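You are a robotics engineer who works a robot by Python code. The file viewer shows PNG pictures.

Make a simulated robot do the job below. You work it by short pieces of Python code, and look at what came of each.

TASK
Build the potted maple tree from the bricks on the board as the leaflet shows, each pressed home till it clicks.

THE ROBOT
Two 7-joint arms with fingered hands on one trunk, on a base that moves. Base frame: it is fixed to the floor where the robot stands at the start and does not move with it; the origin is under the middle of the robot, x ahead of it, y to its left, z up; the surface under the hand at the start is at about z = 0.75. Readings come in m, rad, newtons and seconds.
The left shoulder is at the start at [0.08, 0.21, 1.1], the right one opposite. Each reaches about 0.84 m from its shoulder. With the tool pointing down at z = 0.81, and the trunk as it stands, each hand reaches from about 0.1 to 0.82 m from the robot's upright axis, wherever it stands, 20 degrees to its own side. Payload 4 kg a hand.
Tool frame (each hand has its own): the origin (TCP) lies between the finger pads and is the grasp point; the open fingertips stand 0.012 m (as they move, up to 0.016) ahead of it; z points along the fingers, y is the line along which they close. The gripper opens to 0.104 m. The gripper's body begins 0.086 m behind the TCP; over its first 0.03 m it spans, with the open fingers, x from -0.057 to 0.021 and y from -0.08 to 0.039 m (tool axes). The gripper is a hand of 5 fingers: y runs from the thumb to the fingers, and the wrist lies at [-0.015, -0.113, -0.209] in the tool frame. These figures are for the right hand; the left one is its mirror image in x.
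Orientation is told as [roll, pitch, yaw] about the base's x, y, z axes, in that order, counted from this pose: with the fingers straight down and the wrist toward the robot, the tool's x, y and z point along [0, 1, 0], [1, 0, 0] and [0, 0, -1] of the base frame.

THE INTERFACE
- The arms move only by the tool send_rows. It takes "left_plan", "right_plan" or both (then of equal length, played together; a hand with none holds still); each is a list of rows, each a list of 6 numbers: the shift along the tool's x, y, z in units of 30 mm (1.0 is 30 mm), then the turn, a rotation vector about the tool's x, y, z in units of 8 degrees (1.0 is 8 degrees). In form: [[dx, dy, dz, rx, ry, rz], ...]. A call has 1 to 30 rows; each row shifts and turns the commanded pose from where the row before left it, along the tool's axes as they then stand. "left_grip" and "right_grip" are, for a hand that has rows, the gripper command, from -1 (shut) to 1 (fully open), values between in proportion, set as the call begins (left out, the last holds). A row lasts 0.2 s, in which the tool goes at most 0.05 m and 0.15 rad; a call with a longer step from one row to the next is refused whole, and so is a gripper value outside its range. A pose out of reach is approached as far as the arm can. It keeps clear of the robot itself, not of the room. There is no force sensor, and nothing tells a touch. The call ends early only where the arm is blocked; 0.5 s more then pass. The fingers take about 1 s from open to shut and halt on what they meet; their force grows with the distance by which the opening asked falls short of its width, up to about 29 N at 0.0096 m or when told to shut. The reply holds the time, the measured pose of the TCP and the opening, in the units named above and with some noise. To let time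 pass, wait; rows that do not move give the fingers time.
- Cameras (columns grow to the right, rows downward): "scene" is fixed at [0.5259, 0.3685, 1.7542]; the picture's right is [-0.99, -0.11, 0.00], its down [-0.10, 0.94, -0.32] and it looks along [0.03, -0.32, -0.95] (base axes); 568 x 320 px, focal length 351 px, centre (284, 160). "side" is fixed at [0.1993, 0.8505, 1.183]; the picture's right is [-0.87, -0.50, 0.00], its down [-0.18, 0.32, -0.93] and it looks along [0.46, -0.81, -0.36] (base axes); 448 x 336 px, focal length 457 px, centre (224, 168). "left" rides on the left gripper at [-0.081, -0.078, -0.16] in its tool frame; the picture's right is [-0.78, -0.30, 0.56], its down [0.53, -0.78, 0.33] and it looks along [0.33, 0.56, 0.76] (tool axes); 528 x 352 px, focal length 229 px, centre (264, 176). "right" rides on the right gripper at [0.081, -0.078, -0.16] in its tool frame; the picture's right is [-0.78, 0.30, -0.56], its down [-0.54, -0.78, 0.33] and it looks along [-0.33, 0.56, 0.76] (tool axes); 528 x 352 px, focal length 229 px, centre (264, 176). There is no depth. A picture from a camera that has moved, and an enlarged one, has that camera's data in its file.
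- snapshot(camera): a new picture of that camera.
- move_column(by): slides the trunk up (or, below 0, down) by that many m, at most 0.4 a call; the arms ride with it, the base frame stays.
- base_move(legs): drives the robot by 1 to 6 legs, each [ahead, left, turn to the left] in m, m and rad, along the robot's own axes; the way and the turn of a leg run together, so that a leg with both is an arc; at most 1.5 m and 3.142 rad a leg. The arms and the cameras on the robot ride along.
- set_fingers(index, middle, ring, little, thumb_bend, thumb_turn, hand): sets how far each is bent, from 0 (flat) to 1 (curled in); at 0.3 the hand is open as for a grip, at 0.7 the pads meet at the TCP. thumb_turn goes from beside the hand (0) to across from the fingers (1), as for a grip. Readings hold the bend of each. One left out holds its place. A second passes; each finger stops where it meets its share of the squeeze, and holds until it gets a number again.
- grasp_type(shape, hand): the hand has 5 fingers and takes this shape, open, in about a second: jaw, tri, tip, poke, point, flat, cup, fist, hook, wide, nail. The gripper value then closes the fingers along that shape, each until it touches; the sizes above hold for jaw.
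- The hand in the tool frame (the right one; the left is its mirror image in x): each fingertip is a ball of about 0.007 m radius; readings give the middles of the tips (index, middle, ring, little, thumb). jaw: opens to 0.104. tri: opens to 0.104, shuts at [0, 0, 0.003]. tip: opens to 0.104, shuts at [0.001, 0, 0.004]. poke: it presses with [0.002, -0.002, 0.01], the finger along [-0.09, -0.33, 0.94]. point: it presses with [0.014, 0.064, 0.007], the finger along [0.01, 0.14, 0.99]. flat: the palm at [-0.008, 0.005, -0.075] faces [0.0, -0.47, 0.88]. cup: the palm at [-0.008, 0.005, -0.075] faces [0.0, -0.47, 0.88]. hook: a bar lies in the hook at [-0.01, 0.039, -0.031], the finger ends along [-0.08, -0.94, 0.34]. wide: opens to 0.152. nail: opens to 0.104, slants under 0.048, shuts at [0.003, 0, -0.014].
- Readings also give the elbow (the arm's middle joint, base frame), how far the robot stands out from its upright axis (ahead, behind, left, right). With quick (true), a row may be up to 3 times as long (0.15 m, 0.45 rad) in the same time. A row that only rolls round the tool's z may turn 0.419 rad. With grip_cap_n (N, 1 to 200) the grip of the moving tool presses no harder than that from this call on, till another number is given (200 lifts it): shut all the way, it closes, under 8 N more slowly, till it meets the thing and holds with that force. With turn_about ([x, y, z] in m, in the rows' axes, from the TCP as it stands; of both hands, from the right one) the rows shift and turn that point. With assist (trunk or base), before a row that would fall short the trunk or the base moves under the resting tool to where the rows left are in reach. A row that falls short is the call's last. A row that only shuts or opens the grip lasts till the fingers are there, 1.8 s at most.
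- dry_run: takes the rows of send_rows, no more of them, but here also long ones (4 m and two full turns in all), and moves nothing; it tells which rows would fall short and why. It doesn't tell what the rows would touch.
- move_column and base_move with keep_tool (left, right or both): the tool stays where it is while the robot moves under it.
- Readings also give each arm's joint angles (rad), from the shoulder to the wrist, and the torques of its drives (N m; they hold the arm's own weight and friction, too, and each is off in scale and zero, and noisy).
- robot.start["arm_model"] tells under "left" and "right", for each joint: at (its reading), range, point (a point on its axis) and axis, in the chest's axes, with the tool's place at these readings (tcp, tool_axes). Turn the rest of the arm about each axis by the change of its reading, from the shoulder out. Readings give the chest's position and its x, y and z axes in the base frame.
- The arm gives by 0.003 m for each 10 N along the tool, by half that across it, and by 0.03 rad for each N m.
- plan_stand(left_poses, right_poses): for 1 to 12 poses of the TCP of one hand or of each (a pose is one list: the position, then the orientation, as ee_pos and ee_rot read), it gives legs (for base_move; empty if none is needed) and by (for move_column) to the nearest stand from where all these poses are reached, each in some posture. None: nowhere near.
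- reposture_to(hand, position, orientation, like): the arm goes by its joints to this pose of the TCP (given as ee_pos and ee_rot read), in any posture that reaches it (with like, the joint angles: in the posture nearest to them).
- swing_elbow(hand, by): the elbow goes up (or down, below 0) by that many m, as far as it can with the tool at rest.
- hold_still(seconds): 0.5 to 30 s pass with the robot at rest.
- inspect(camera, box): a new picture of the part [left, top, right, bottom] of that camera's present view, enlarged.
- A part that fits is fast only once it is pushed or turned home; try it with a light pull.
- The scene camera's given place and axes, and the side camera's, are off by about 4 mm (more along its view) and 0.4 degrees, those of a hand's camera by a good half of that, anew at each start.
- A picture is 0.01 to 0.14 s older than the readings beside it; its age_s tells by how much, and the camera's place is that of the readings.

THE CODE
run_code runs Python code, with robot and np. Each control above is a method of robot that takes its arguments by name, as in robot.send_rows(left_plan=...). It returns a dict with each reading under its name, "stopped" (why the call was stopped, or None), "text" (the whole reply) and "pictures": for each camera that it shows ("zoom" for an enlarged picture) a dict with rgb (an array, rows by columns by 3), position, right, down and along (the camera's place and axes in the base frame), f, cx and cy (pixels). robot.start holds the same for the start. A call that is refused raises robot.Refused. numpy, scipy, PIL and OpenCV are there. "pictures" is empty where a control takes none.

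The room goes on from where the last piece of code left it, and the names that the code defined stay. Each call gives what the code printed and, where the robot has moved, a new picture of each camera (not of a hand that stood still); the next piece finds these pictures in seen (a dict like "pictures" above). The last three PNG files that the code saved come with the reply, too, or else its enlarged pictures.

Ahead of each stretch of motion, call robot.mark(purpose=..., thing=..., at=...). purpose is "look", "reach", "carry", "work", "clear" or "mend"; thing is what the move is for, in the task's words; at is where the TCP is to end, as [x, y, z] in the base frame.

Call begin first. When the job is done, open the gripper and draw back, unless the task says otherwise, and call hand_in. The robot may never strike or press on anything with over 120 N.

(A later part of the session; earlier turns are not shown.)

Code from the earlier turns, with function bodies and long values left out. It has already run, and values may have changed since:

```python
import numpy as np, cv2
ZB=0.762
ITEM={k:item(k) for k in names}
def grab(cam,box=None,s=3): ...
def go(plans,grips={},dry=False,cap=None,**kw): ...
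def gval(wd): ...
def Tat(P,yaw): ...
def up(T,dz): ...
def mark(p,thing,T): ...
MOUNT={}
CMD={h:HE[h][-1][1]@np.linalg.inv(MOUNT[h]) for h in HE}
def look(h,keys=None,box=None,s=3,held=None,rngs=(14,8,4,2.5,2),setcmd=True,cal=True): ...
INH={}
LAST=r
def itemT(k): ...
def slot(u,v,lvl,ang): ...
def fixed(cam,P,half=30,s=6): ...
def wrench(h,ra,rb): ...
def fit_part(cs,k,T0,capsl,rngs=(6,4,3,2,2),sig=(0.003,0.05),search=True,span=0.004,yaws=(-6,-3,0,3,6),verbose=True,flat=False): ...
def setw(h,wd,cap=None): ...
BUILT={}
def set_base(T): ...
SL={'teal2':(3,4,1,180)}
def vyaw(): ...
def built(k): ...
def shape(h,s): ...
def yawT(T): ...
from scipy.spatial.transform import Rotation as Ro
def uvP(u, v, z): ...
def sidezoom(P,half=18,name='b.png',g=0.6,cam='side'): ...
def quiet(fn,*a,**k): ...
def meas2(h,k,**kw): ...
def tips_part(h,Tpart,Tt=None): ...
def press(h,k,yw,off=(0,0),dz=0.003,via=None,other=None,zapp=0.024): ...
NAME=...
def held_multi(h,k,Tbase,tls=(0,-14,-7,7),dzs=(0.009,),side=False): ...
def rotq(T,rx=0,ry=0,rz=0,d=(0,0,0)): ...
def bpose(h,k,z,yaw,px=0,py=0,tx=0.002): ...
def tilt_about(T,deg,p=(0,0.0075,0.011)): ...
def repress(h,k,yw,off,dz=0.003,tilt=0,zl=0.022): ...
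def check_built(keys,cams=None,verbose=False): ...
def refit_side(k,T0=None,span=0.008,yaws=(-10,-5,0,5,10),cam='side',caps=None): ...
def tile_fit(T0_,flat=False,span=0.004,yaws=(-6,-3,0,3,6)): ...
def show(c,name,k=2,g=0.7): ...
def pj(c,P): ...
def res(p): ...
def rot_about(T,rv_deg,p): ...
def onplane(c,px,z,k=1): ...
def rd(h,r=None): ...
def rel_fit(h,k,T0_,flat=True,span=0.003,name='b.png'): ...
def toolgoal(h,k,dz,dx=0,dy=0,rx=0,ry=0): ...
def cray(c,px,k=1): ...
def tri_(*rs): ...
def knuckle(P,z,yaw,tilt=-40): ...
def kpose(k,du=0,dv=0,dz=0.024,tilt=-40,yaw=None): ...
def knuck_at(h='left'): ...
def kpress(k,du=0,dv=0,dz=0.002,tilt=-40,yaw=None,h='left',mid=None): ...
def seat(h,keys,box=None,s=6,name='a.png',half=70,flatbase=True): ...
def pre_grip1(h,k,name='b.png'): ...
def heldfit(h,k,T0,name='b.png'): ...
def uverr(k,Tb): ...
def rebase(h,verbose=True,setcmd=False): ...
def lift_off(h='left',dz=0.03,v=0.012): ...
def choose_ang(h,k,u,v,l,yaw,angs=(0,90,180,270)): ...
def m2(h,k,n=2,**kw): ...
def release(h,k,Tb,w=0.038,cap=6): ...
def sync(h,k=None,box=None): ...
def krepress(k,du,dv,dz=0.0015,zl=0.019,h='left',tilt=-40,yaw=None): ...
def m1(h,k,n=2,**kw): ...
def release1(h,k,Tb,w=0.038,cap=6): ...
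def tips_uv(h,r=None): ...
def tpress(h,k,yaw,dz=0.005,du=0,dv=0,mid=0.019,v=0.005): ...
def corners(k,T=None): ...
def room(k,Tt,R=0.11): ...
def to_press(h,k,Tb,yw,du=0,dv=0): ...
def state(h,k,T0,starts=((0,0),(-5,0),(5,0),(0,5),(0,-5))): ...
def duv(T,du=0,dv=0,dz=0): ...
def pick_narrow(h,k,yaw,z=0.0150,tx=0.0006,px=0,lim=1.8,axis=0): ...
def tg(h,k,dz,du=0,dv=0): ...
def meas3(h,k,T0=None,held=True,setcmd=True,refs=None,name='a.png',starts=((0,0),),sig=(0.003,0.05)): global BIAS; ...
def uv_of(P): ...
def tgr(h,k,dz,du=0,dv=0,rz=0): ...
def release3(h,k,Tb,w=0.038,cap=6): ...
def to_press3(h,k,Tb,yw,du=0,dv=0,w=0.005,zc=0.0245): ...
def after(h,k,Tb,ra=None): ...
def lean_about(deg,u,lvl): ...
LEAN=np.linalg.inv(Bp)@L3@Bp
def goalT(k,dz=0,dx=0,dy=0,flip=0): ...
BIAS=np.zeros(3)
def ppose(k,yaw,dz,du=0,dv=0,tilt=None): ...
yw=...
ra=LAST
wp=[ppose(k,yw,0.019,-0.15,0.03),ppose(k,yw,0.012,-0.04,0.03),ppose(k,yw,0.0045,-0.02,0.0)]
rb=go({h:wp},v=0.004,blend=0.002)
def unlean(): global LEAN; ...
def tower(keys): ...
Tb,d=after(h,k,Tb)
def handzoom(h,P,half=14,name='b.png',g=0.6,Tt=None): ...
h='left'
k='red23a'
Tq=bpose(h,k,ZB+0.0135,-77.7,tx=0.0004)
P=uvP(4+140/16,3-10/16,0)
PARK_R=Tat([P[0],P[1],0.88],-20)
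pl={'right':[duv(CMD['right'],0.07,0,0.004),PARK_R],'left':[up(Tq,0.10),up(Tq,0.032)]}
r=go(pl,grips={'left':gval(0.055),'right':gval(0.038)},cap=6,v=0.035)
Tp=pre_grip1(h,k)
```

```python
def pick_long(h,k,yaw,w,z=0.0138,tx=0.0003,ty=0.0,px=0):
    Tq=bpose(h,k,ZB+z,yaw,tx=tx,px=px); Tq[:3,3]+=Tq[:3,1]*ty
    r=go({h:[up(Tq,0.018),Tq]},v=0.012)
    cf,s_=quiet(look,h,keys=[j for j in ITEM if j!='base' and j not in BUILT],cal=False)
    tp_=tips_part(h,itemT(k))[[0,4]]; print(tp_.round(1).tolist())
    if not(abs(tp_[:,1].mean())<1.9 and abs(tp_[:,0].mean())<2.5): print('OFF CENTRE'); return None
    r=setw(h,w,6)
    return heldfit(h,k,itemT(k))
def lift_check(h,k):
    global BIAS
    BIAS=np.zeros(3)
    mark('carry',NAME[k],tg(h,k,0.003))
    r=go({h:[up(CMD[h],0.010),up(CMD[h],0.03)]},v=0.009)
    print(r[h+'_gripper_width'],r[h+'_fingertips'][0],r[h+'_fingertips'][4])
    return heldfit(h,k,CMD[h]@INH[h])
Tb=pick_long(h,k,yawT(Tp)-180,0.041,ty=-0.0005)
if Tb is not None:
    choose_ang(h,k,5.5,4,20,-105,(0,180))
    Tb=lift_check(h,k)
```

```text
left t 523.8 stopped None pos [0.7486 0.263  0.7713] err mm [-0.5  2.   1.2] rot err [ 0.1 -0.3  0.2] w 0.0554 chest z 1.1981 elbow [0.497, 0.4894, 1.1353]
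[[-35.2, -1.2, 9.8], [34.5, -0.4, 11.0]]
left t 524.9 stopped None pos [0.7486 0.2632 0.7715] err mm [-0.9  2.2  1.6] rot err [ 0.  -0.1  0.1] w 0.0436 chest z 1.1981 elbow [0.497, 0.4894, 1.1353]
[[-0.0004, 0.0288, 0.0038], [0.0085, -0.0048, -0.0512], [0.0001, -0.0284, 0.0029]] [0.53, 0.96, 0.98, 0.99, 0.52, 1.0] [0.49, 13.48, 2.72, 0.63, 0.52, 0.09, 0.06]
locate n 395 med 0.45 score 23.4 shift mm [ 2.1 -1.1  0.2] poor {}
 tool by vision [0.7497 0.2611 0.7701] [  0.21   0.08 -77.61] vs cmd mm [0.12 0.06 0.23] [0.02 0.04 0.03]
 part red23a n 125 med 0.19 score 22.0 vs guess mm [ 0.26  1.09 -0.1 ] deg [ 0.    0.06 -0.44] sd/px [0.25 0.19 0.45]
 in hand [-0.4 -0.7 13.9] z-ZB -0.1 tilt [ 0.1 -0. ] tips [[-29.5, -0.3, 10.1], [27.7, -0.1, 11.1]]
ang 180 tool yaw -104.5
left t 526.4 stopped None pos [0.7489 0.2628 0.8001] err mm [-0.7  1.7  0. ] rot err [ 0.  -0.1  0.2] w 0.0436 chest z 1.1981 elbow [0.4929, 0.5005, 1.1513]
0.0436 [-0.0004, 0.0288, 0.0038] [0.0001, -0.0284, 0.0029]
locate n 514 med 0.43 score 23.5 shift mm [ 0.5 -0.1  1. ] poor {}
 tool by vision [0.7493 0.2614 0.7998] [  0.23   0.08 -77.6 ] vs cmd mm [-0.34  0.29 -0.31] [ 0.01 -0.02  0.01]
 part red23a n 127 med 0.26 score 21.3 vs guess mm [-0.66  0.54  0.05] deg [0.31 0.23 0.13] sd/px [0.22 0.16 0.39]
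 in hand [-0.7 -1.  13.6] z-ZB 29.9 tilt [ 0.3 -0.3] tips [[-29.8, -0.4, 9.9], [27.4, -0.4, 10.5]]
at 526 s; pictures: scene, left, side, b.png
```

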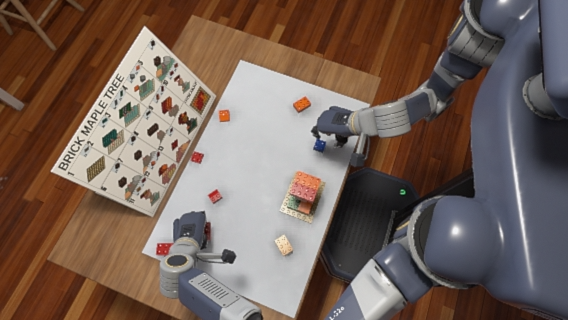

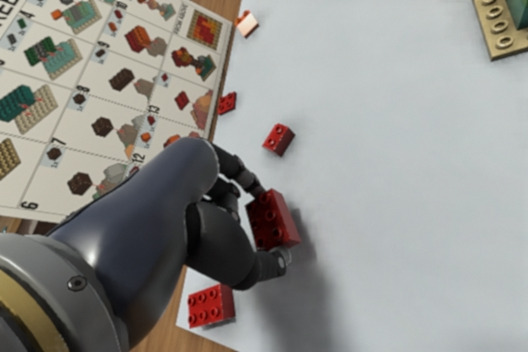

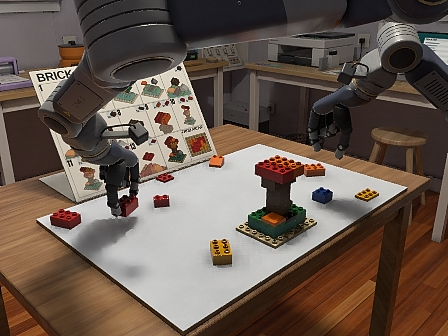

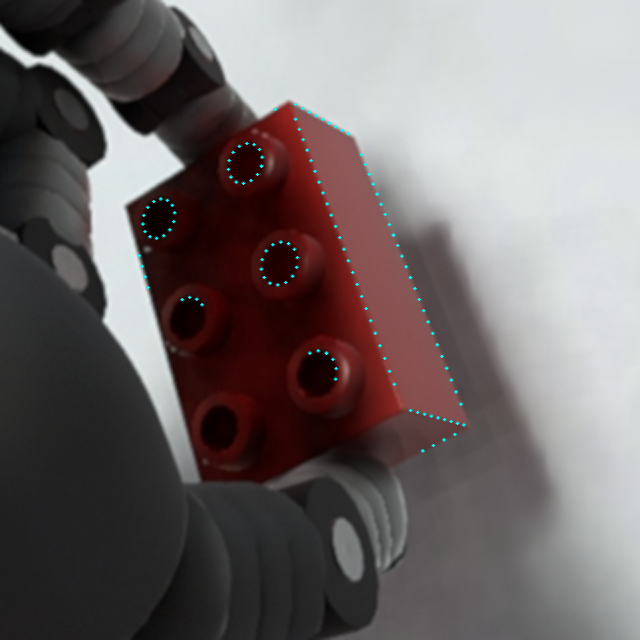

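```python
Tg=tg(h,k,0.016)
Wm=Tat([0.68,0.215,Tg[2,3]+0.012],-86)
wp=[Wm,up(Tg,0.014),Tg]
print(quiet(go,{h:wp},dry=True)[0].split('\n')[0])
r=go({h:wp},v=0.028)
sidezoom(uvP(4,3,0.1),half=60,name='c.png',g=0.5)
```

```text
every row is in reach
left t 529.8 stopped None pos [0.5017 0.104  0.9166] err mm [-0.1  2.9  2.8] rot err [-0.1  0.1  0.1] w 0.0436 chest z 1.1979 elbow [0.5062, 0.4872, 1.2468]
at 530 s; pictures: scene, left, side, c.png
```

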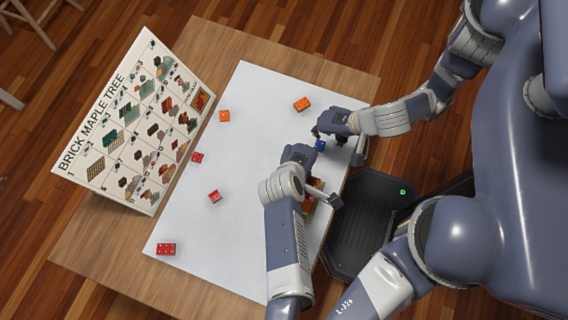

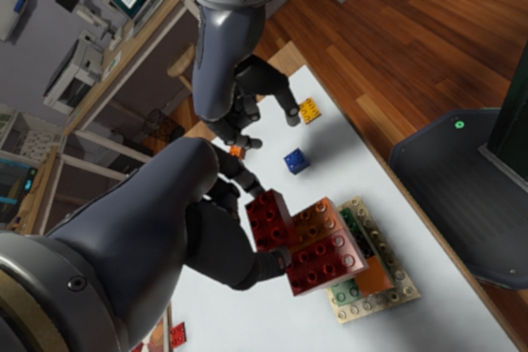

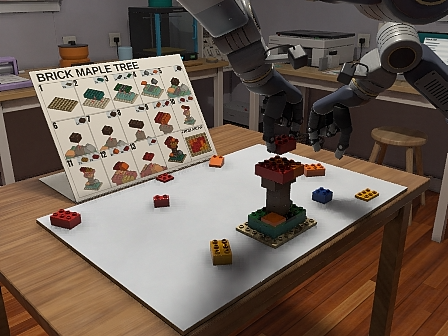

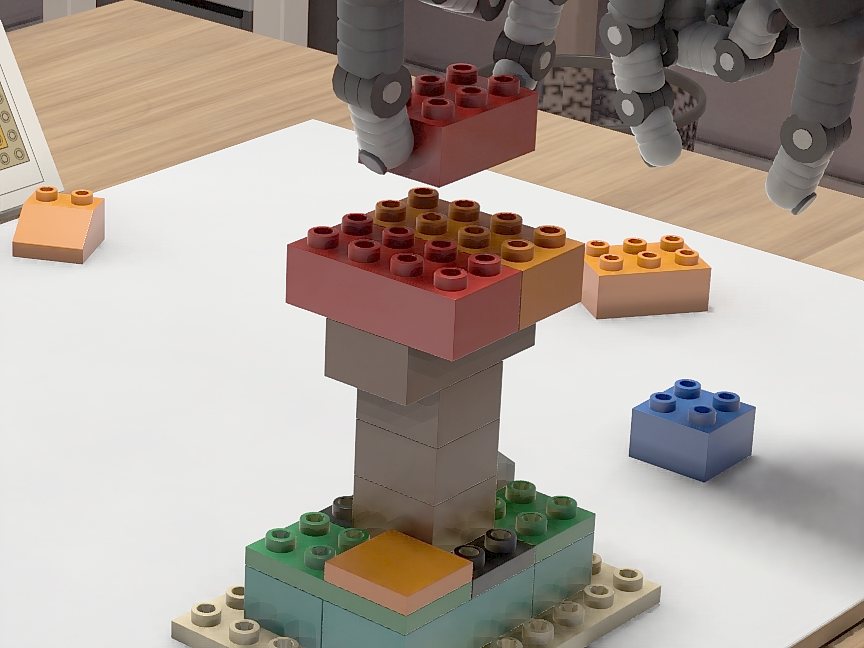

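```python
Tb,d=meas3(h,k)
if np.abs(d[:2]).max()<6 and 10<d[2]<22:
    r=go({h:[tg(h,k,0.0070,d[0]*0.0002,d[1]*0.0002)]},v=0.005)
    Tb,d=meas3(h,k)
```

```text
base n 1684 med 0.38 score 17.6 moved mm [ 0.02 -0.04 -0.  ] deg [-0.   -0.   -0.01]
locate n 1697 med 0.46 score 18.8 shift mm [ 1.8 -2.8  0.7] poor {'orange23': 1.51, 'teal2': 1.26, 'teal1': 1.
part red23a n 262 med 0.16 score 22.0 vs gues
   ref red24 [ 0.01  0.07 -0.22] part red24 n 488 med 0.21 score 21.3 vs 
   ref orange24 [0.   0.08 0.07] part orange24 n 359 med 0.24 score 22.6 
 => uvz err [-0.18 -0.48 17.64] rot u,v,z [ 0.12 -0.37 -0.22] in hand [-0.4 -0.9 13.5]
left t 530.9 stopped None pos [0.5038 0.1026 0.904 ] err mm [ 2.1  1.4 -0.7] rot err [-0.1 -0.4 -0.2] w 0.0436 chest z 1.1979 elbow [0.5137, 0.4822, 1.2451]
base n 1633 med 0.38 score 17.0 moved mm [-0.01  0.02 -0.  ] deg [-0.   -0.   -0.01]
locate n 1672 med 0.45 score 18.9 shift mm [ 1.8 -0.8 -0.5] poor {'orange23': 1.44, 'teal2': 1.24, 'teal1': 1.
part red23a n 264 med 0.24 score 21.9 vs gues
   ref red24 [-0.    0.07 -0.21] part red24 n 481 med 0.25 score 20.9 vs 
   ref orange24 [ 0.01 -0.01 -0.12] part orange24 n 299 med 0.28 score 21.1 
 => uvz err [0.33 0.31 6.23] rot u,v,z [ 0.11  0.02 -0.08] in hand [-0.5 -1.  13.5]
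at 531 s; pictures: scene, left, side, a.png
```

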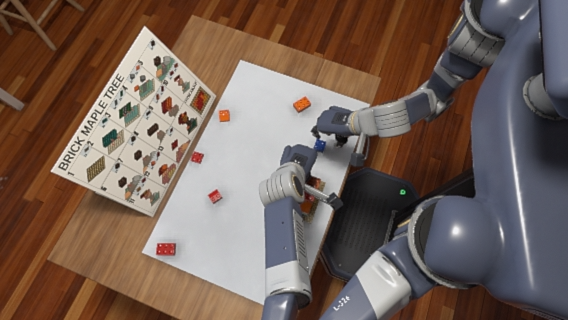

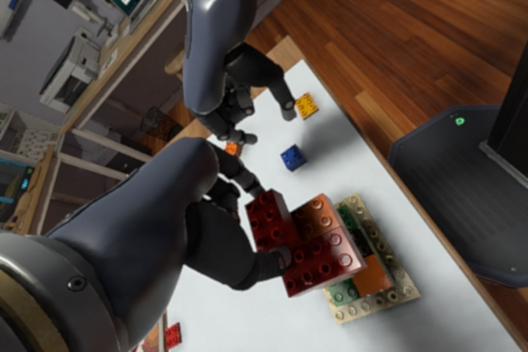

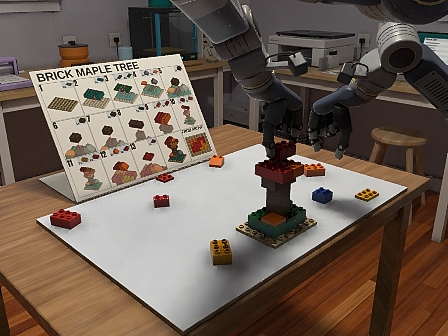

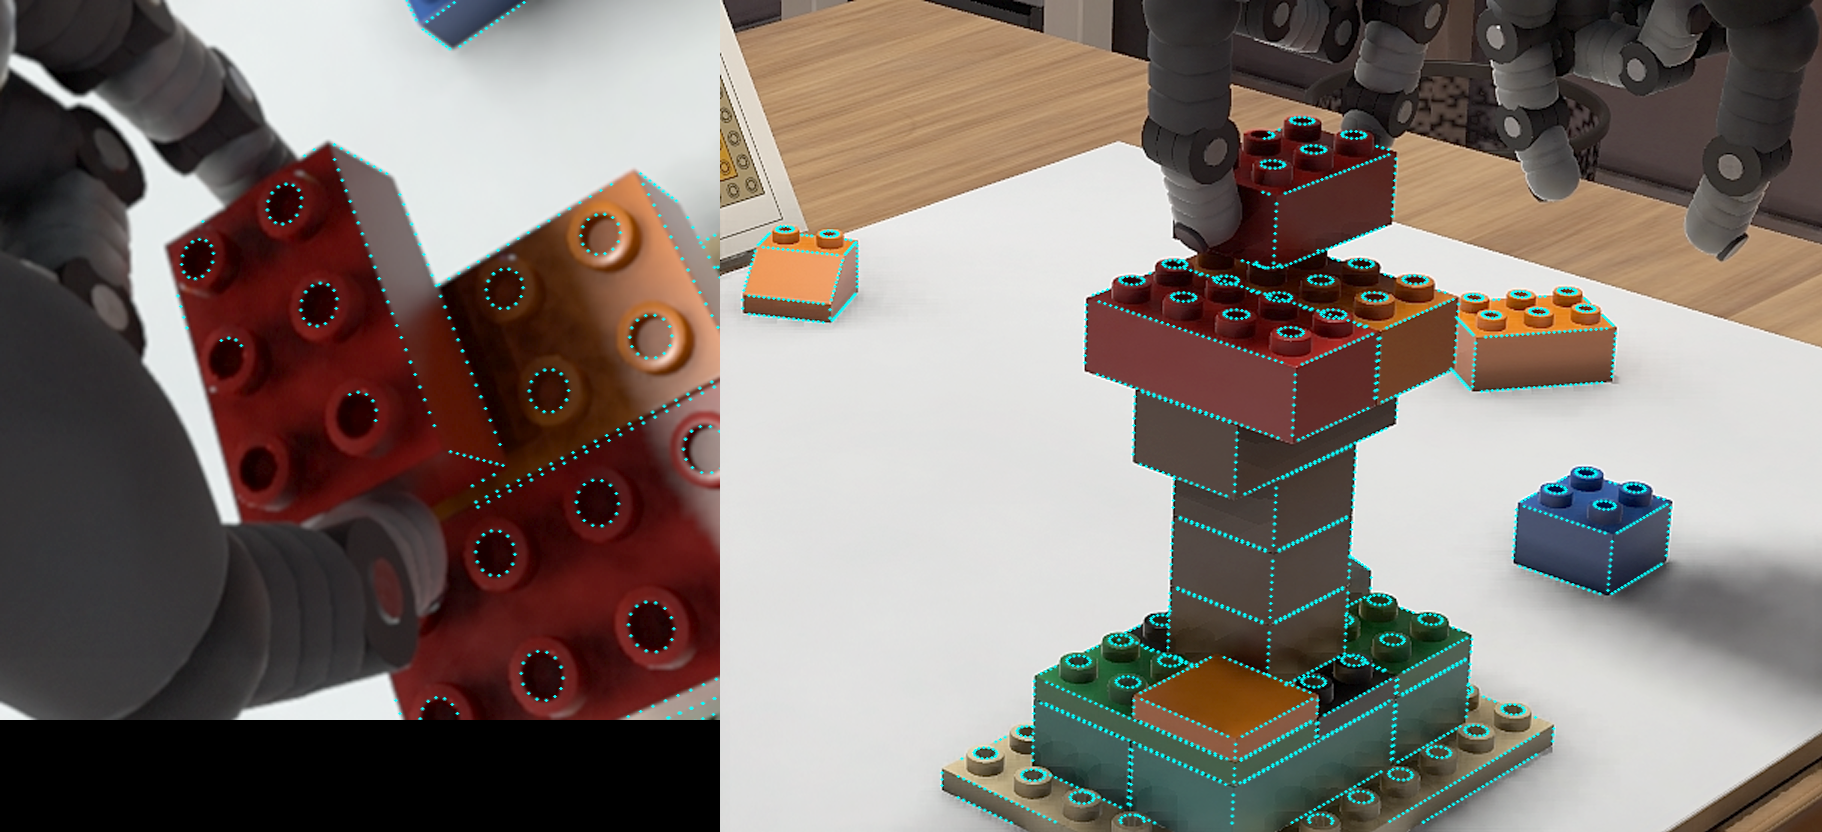

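```python
r=go({h:[tg(h,k,0.0016,0.0001,0.0001)]},v=0.003)
Tb,d=meas3(h,k)
```

```text
left t 531.7 stopped None pos [0.5028 0.1018 0.9021] err mm [1.  0.8 2.9] rot err [-0.1 -0.3 -0.1] w 0.0436 chest z 1.1975 elbow [0.5122, 0.484, 1.2409]
base n 1590 med 0.37 score 17.1 moved mm [-0.01 -0.02 -0.  ] deg [-0.   -0.    0.01]
locate n 1699 med 0.44 score 19.1 shift mm [ 0.8 -1.1 -0.5] poor {'orange23': 1.1, 'teal2': 1.1, 'teal1': 1.01
part red23a n 263 med 0.2 score 21.3 vs guess
   ref red24 [-0.02  0.06 -0.21] part red24 n 476 med 0.26 score 20.8 vs 
   ref orange24 [ 0.   -0.03 -0.15] part orange24 n 287 med 0.27 score 21.7 
 => uvz err [0.93 0.54 4.09] rot u,v,z [ 0.16  0.37 -0.17] in hand [-0.4 -1.  12.8]
at 532 s; pictures: scene, side, a.png
```

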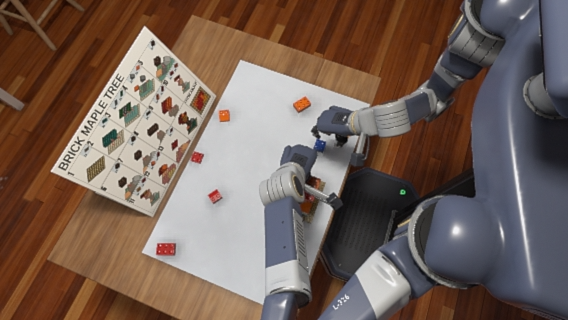

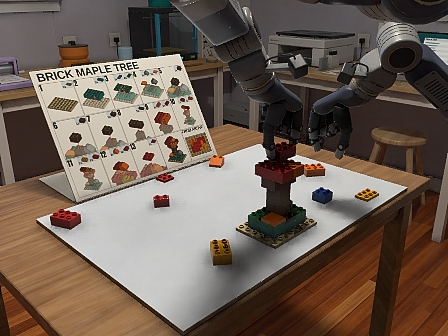

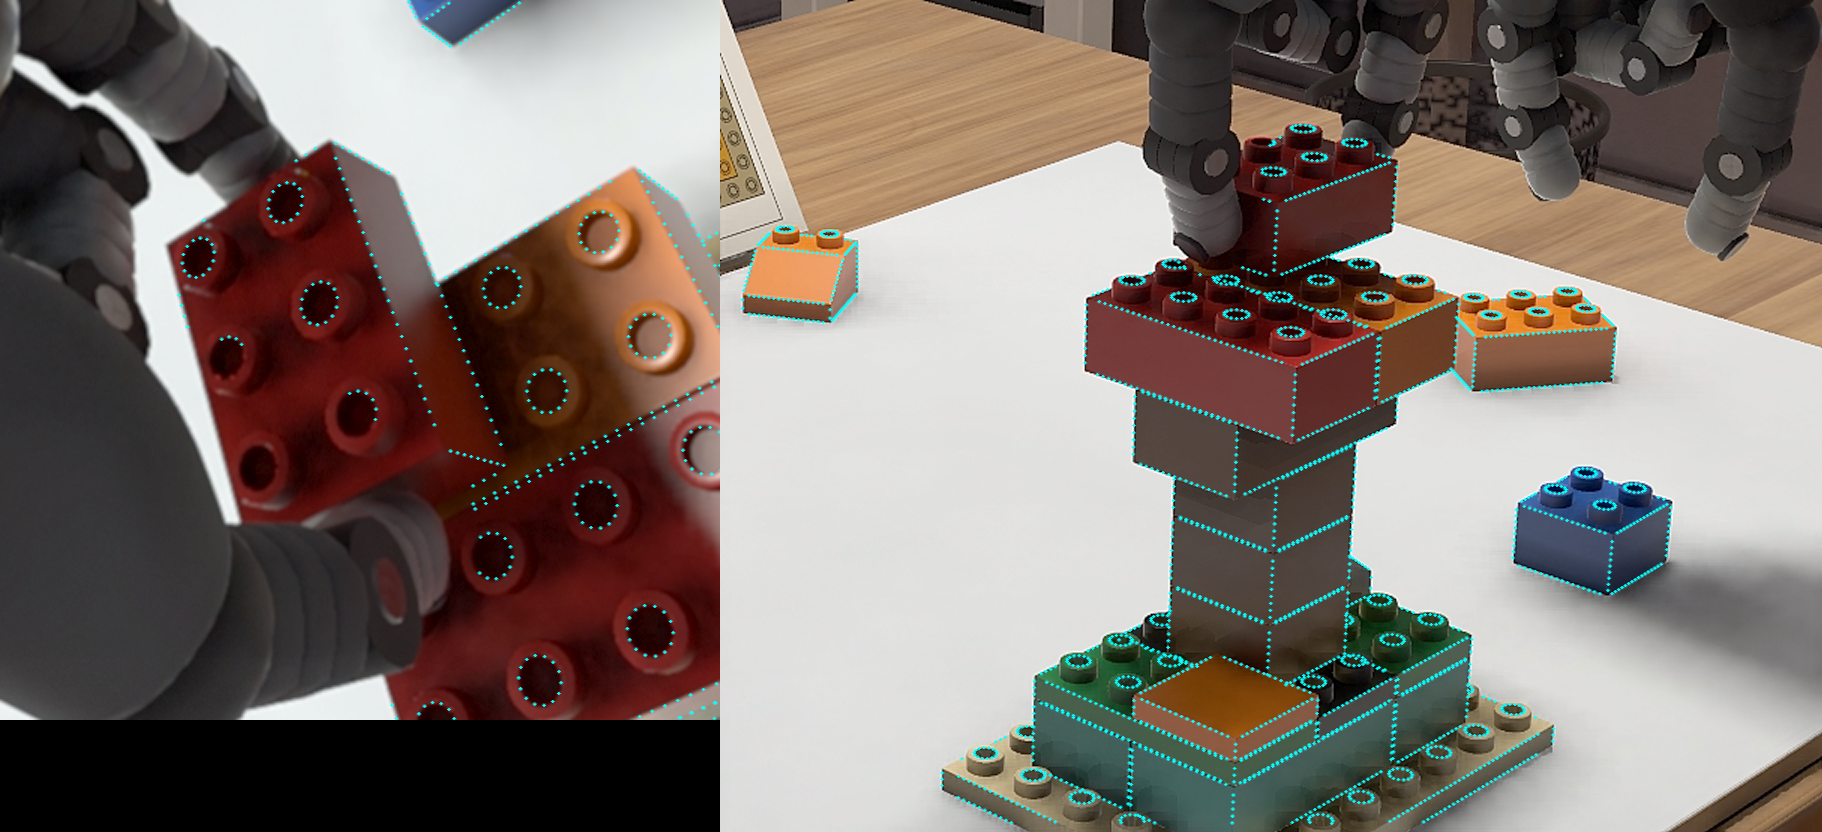

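```python
r=go({h:[tg(h,k,0.0038,-0.0003,-0.0002)]},v=0.001)
Tb,d=meas3(h,k)
```

```text
left t 533.0 stopped None pos [0.5021 0.1022 0.9014] err mm [0.6 0.7 0.7] rot err [-0.3 -0.   0.5] w 0.044 chest z 1.1975 elbow [0.5104, 0.4872, 1.237]
base n 1601 med 0.36 score 17.0 moved mm [ 0.01  0.05 -0.  ] deg [-0. -0.  0.]
locate n 1710 med 0.46 score 19.1 shift mm [ 1.5 -2.   0.2] poor {'orange23': 1.3, 'teal2': 0.87, 'teal1': 1.4
part red23a n 267 med 0.21 score 21.4 vs gues
   ref red24 [-0.02  0.04 -0.22] part red24 n 467 med 0.26 score 20.8 vs 
   ref orange24 [ 0.04 -0.03 -0.15] part orange24 n 279 med 0.27 score 21.6 
 => uvz err [0.9 0.5 4.1] rot u,v,z [ 0.4   0.47 -0.39] in hand [ 0.  -0.7 12.1]
at 533 s; pictures: scene, side, a.png
```

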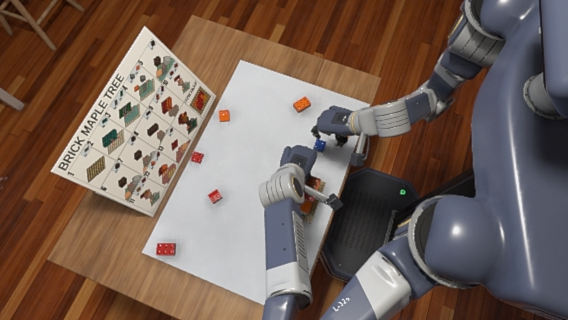

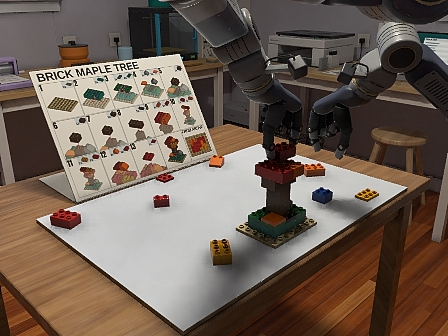

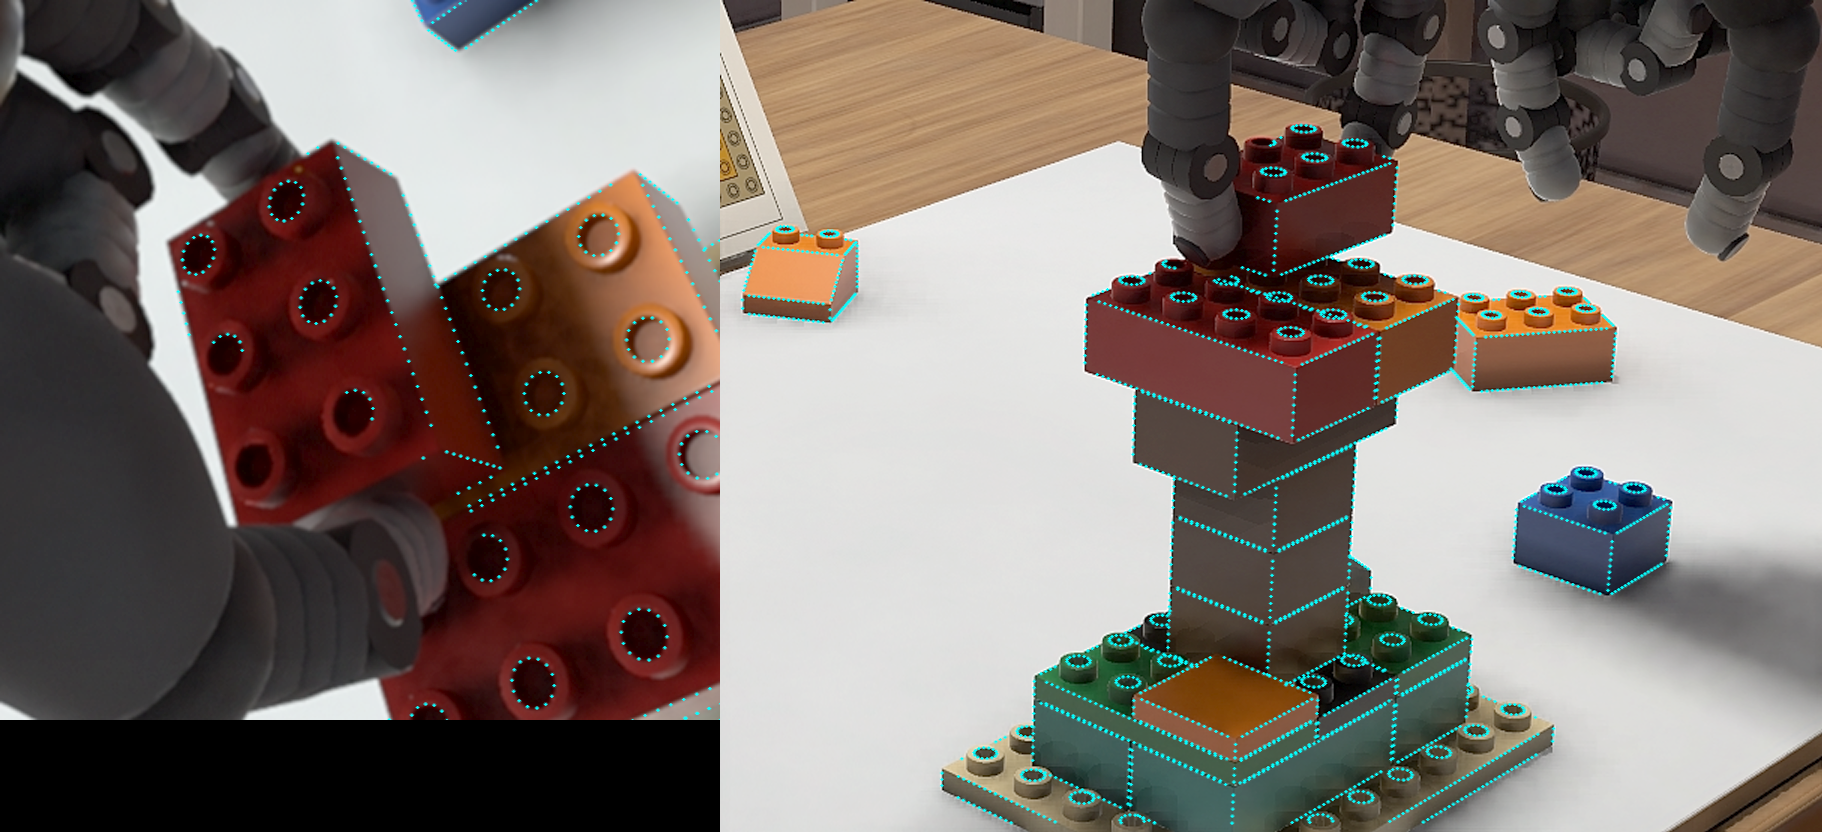

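```python
r=go({h:[tg(h,k,0.0062,0.0002,0.0001),tg(h,k,0.0034,0.0001,0.0001)]},v=0.002,blend=0.0005)
Tb,d=meas3(h,k)
```

```text
left t 534.4 stopped None pos [0.502  0.1037 0.9005] err mm [0.5 2.1 0.9] rot err [-0.  -0.2 -0.4] w 0.0433 chest z 1.1975 elbow [0.5104, 0.4865, 1.2323]
base n 1587 med 0.41 score 16.9 moved mm [ 0.35  0.28 -0.  ] deg [-0.   -0.    0.31]
locate n 1676 med 0.45 score 18.9 shift mm [ 1.  -1.6  0.3] poor {'orange23': 1.05, 'teal2': 0.87, 'teal1': 1.
part red23a n 254 med 0.19 score 20.9 vs gues
   ref red24 [-0.02  0.07 -0.33] part red24 n 441 med 0.25 score 20.7 vs 
   ref orange24 [ 0.05  0.01 -0.16] part orange24 n 275 med 0.22 score 21.3 
 => uvz err [-0.01  0.12  3.32] rot u,v,z [0.7  0.21 0.34] in hand [ 0.6 -0.6 12.1]
at 534 s; pictures: scene, side, a.png
```

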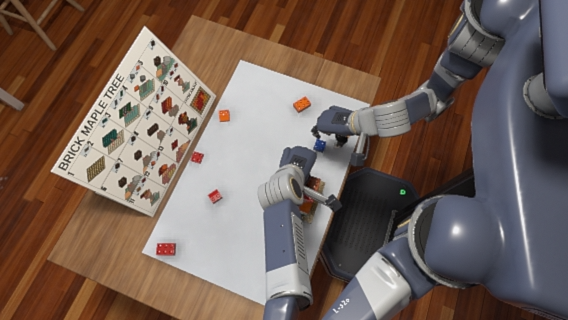

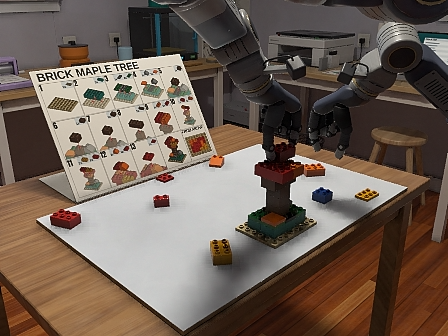

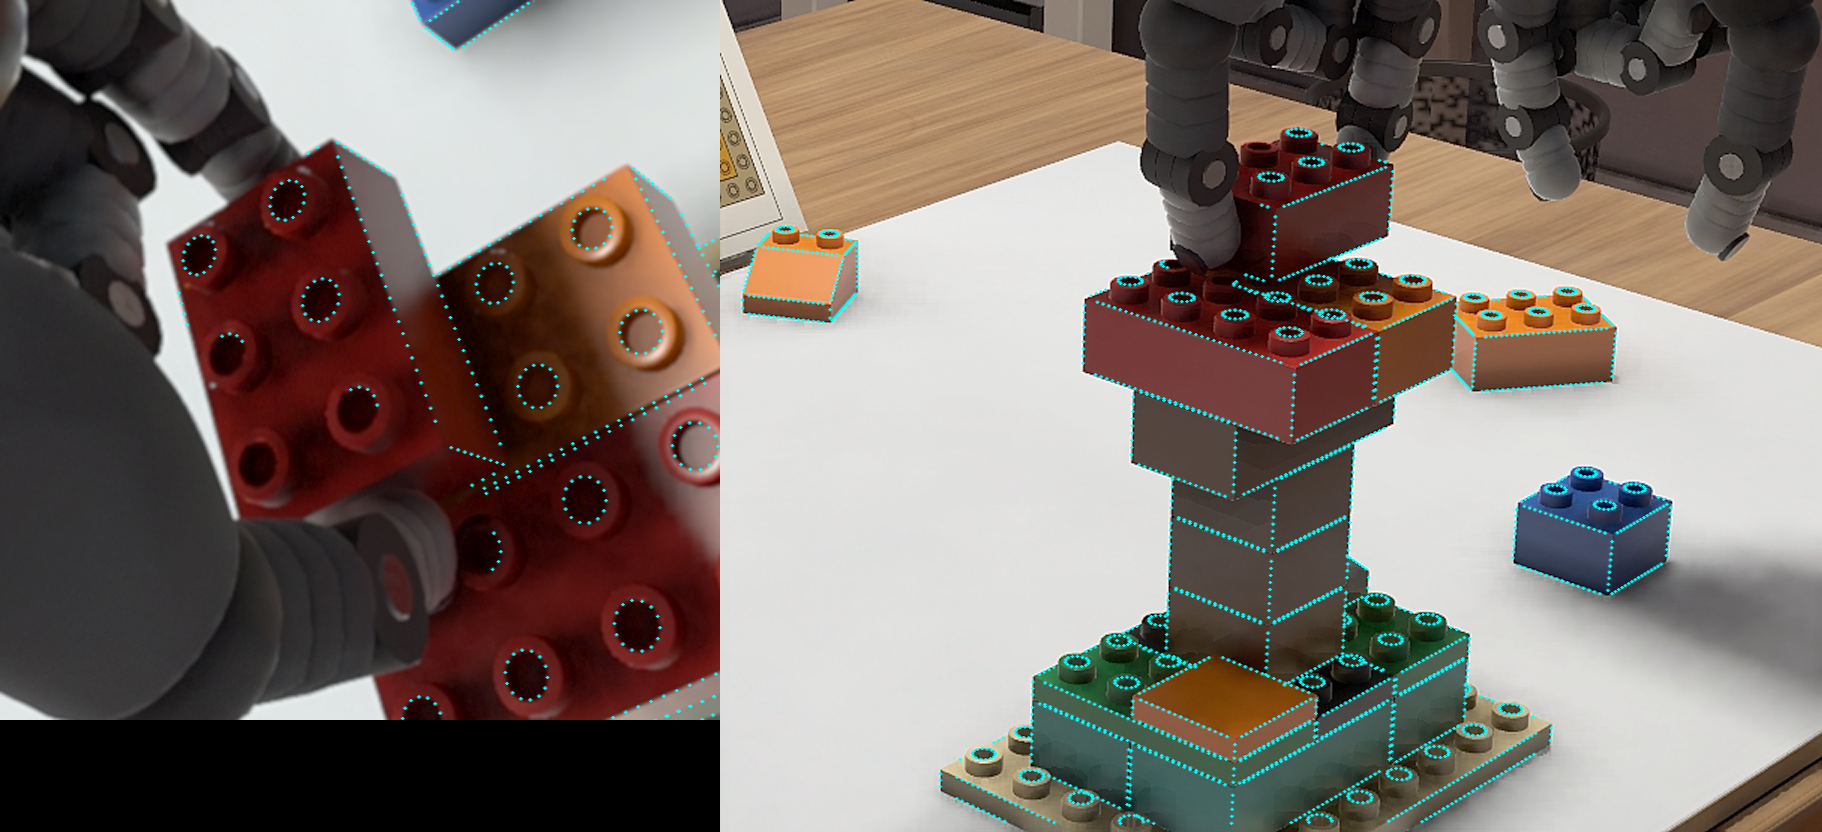

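```python
mark('clear',NAME[k],up(CMD[h],0.024))
r=go({h:[up(CMD[h],0.001)]},grips={h:gval(0.055)},cap=6,n=4)
print(r[h+'_gripper_width'],r[h+'_fingertips'][0],r[h+'_fingertips'][4])
(Tb,d),s_=quiet(meas3,h,k,T0=Tb,held=False); print(s_.strip().split('\n')[-1])
ok=abs(d[0])<0.8 and abs(d[1])<0.8 and d[2]<4.2 and r[h+'_gripper_width']>0.051
print(ok)
if ok:
    yw=vyaw()-90
    Tb=to_press3(h,k,Tb,yw,-0.5,0.0,w=0.006)
```

```text
left t 536.3 stopped None pos [0.503  0.1046 0.9001] err mm [ 1.4  2.5 -0.3] rot err [-0.1 -0.1 -0. ] w 0.055 chest z 1.1974 elbow [0.5066, 0.4832, 1.2345]
0.055 [-0.0008, 0.0339, 0.0039] [0.0002, -0.0365, 0.0038]
 => uvz err [0.02 0.13 3.26] rot u,v,z [0.72 0.41 0.29] in hand [ 1.2 -0.5 11.5]
True
left t 537.7 stopped None pos [0.505  0.1143 0.9294] err mm [0.8 3.9 1.4] rot err [-0.4  0.   0.3] w 0.055 chest z 1.2006 elbow [0.4896, 0.5053, 1.2327]
left t 539.4 stopped None pos [0.5048 0.114  0.9293] err mm [0.6 3.6 1.3] rot err [-0.4 -0.   0.4] w 0.006 chest z 1.2006 elbow [0.4873, 0.5082, 1.2389]
[[-0.0022, 0.0058, 0.002], [0.0089, -0.0044, -0.0481], [0.0003, -0.0097, 0.0021]] [0.7, 0.94, 0.96, 0.96, 0.68, 1.0] [0.52, 8.33, 2.45, 1.06, 0.32, 0.6, 0.07]
 => uvz err [-0.06  0.09  3.21] rot u,v,z [0.75 0.66 0.41] in hand [ 0.7  6.7 40.7]
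[[5.33, 3.83, 169.72], [4.36, 3.98, 168.89]] 147.2
at 539 s; pictures: scene, left, side, a.png
```

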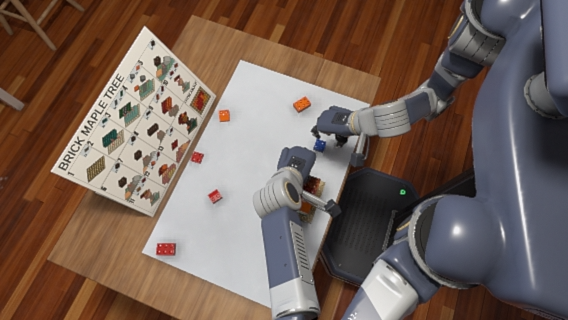

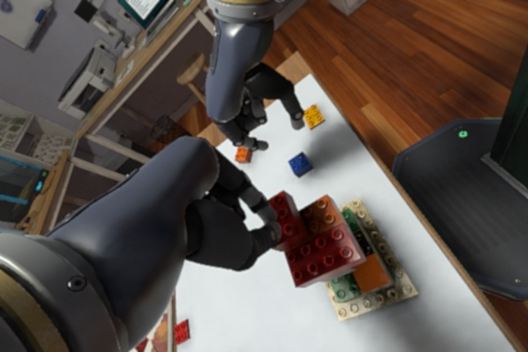

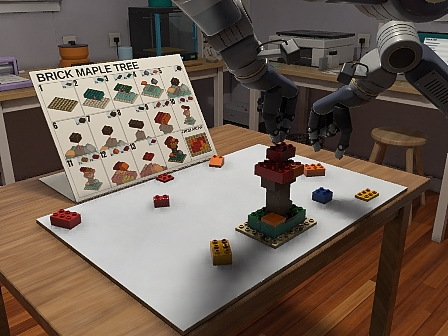

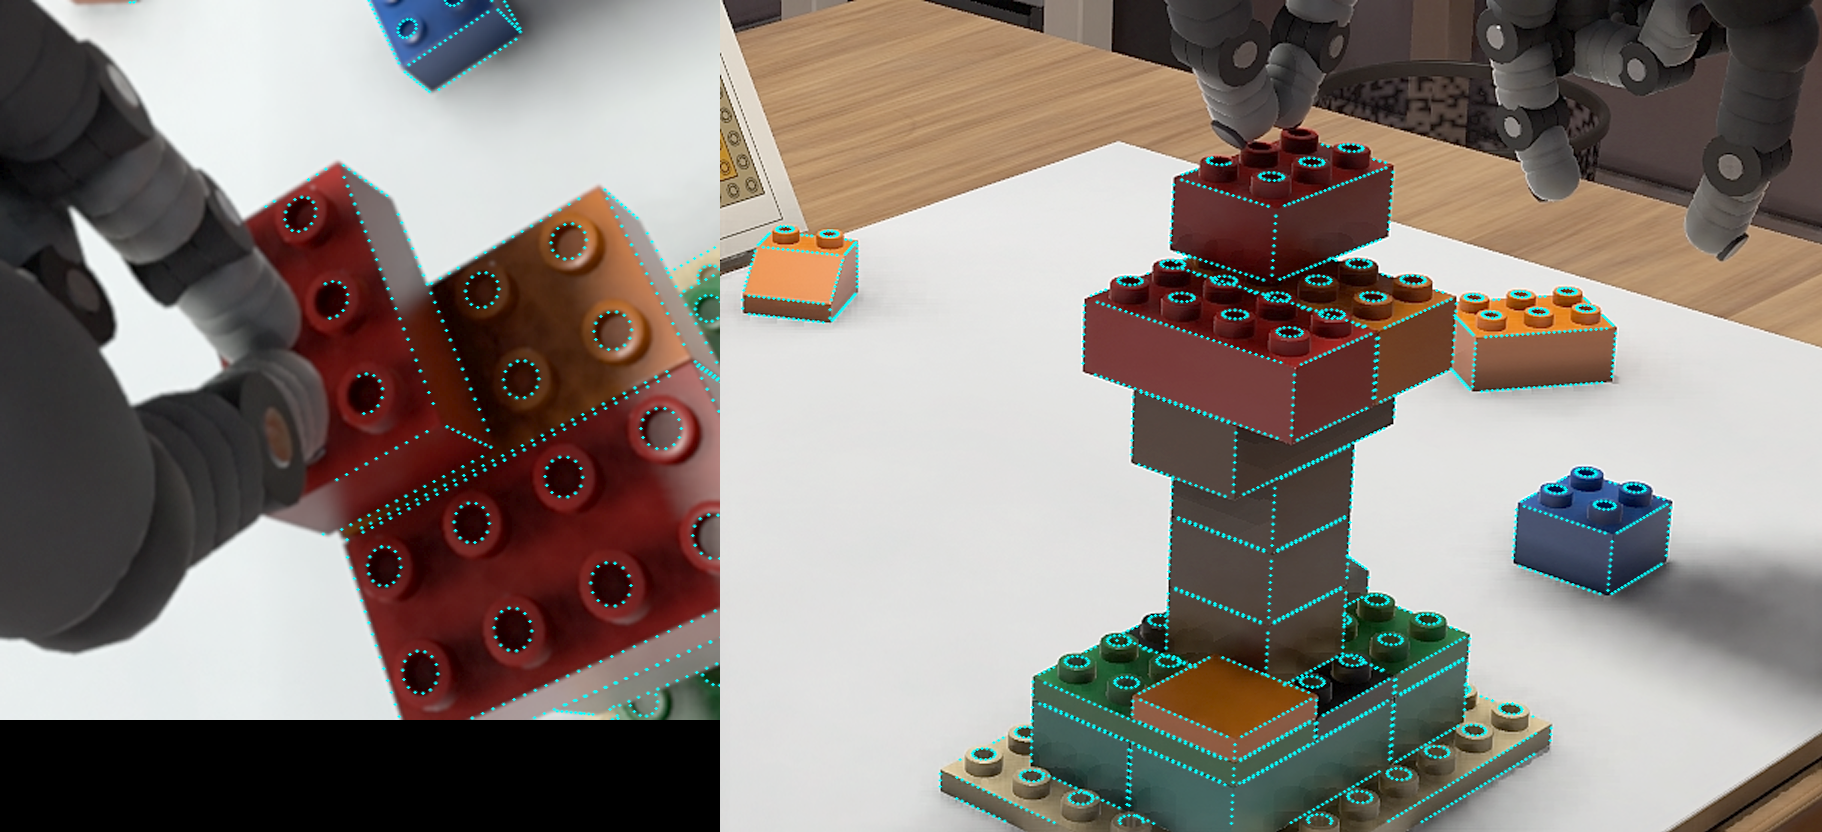

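```python
ra=LAST
wp=[ppose(k,yw,0.020,-0.5,0.02),ppose(k,yw,0.0058,-0.53,-0.01)]
mark('work',NAME[k],wp[-1])
rb=go({h:wp},v=0.004,blend=0.002)
print('force',wrench(h,ra,rb)[0].round(1),rb[h+'_fingertips'][0],rb[h+'_fingertips'][4])
Tb,d=after(h,k,Tb)
tower(['brown24','red24','orange24'])
```

```text
left t 541.0 stopped None pos [0.5054 0.1121 0.9144] err mm [1.2 1.2 5.1] rot err [-0.6 -0.5 -0.1] w 0.0066 chest z 1.2005 elbow [0.4889, 0.5053, 1.2269]
force [-0.8  1.3 -9.3] [-0.0007, 0.0099, 0.0039] [-0.0002, -0.0119, 0.0033]
base n 1616 med 0.35 score 17.1 moved mm [ 0.04 -0.12  0.  ] deg [ 0. -0.  0.]
locate n 1949 med 0.44 score 19.2 shift mm [ 1.4 -1.  -1.3] poor {'teal2': 0.72, 'teal1': 0.71, 'green1': 0.75
part red23a n 194 med 0.15 score 17.3 vs gues
   ref red24 [-0.04 -0.03 -0.1 ] part red24 n 517 med 0.26 score 20.7 vs 
   ref orange24 [-0.15 -0.02  0.1 ] part orange24 n 287 med 0.26 score 20.8 
 => uvz err [ 0.06  0.2  -0.07] rot u,v,z [-0.09  0.06  0.42] in hand [ 0.3  6.4 30.3]
corners [([4.01, 3.0], -0.0), ([3.99, 5.0], -0.1), ([6.99, 5.02], -0.1), ([7.01, 3.02], -0.1)]
tips [[5.63, 3.94, 154.49], [4.27, 3.97, 153.99]] top 147.2
brown24 [-0.53 -0.34  0.08] [-0.42  0.49  0.3 ] part brown24 n 86 med 0.34 score 15.8 vs gue
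red24 [-0.59 -0.37  0.14] [-0.1   0.31  0.37] part red24 n 243 med 0.24 score 22.0 vs gues
orange24 [-0.01  0.13  0.09] [0.28 0.07 0.38] part orange24 n 138 med 0.3 score 21.5 vs gu
at 541 s; pictures: scene, left, side, a.png, c.png
```

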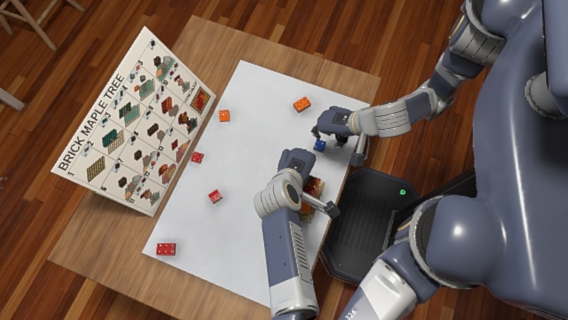

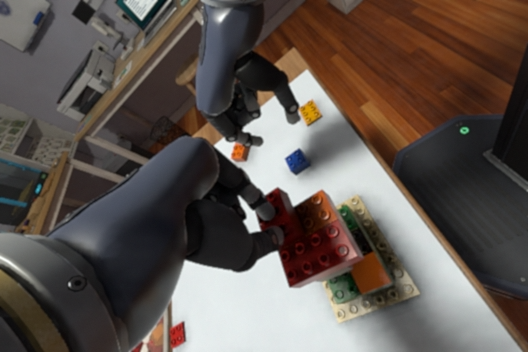

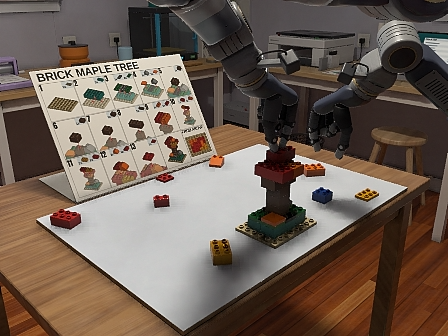

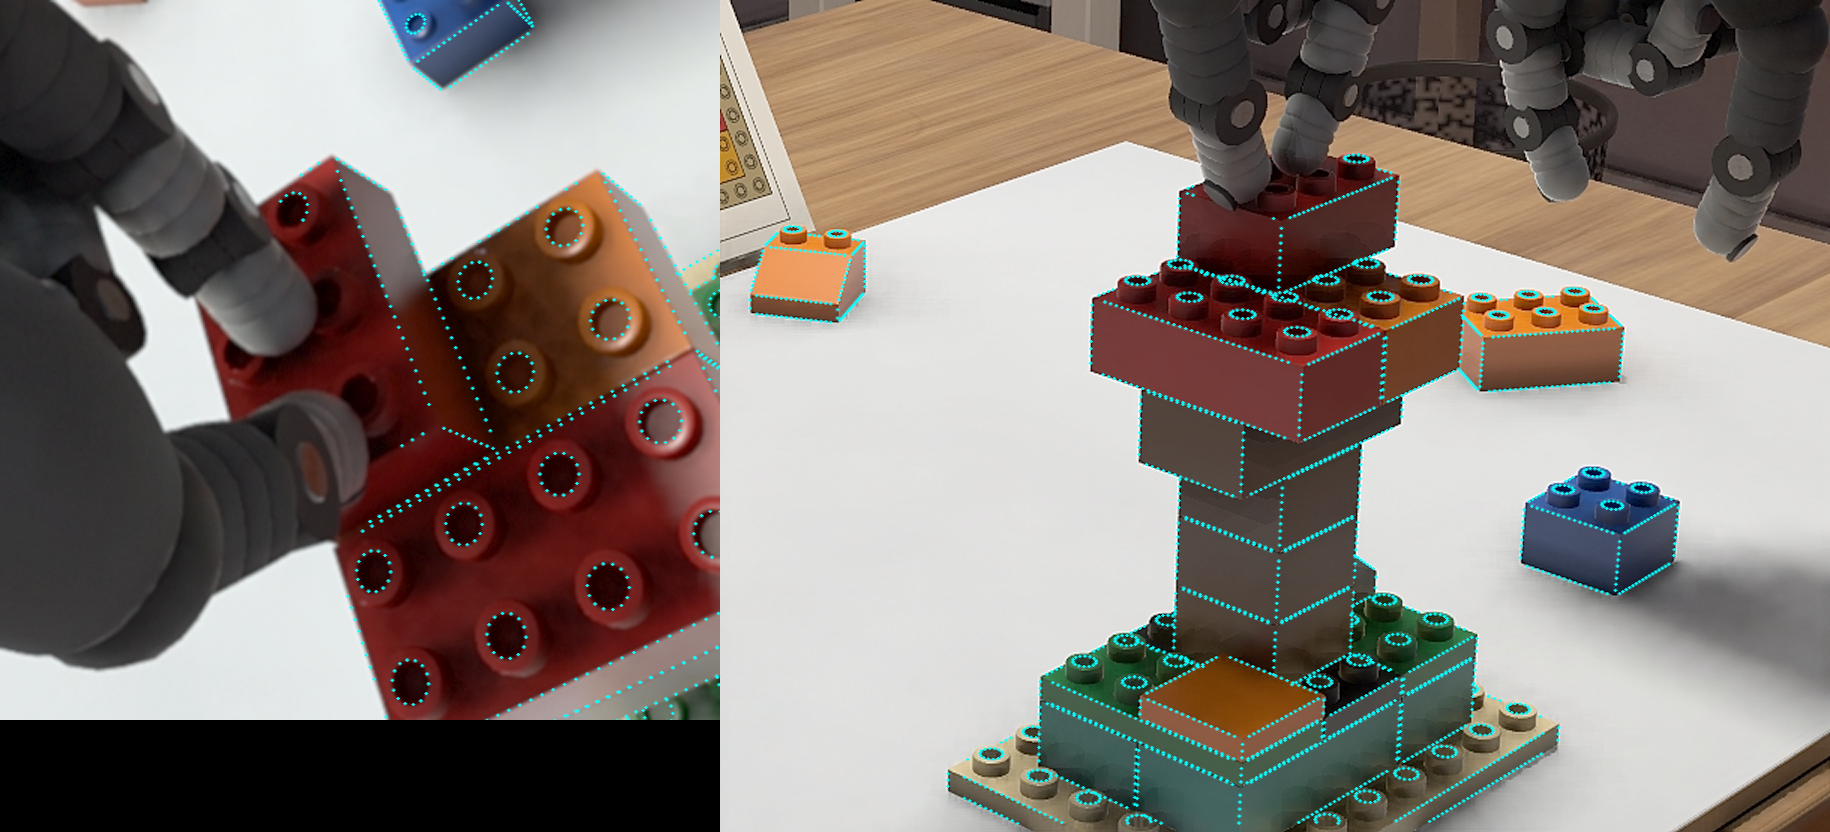

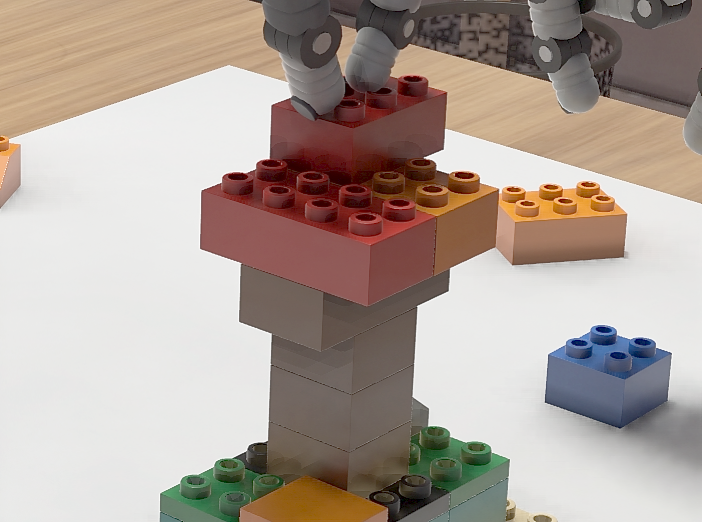

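```python
handzoom(h,uvP(5,3,0.130),24,'b.png',0.5)
cfr,s_=quiet(look,'right',keys=[j for j in ITEM],setcmd=True,cal=False); print(s_)
handzoom('right',uvP(5.5,3,0.128),34,'a.png',0.55,Tt=CMD['right'])
```

```text
b.png (288, 372, 3) 2
locate n 2137 med 0.36 score 17.5 shift mm [ 2.5  0.8 -1. ] poor {'base': 0.7, 'orange23': 1.01, 'redplate': 1.53, 'green1': 0.76}
 tool by vision [ 0.4456 -0.0031  0.8793] [  0.07  -0.15 -20.08] vs cmd mm [-0.58 -0.11 -0.74] [ 0.02 -0.16 -0.08]

a.png (408, 528, 3) 1
at 541 s; pictures: b.png, a.png
```

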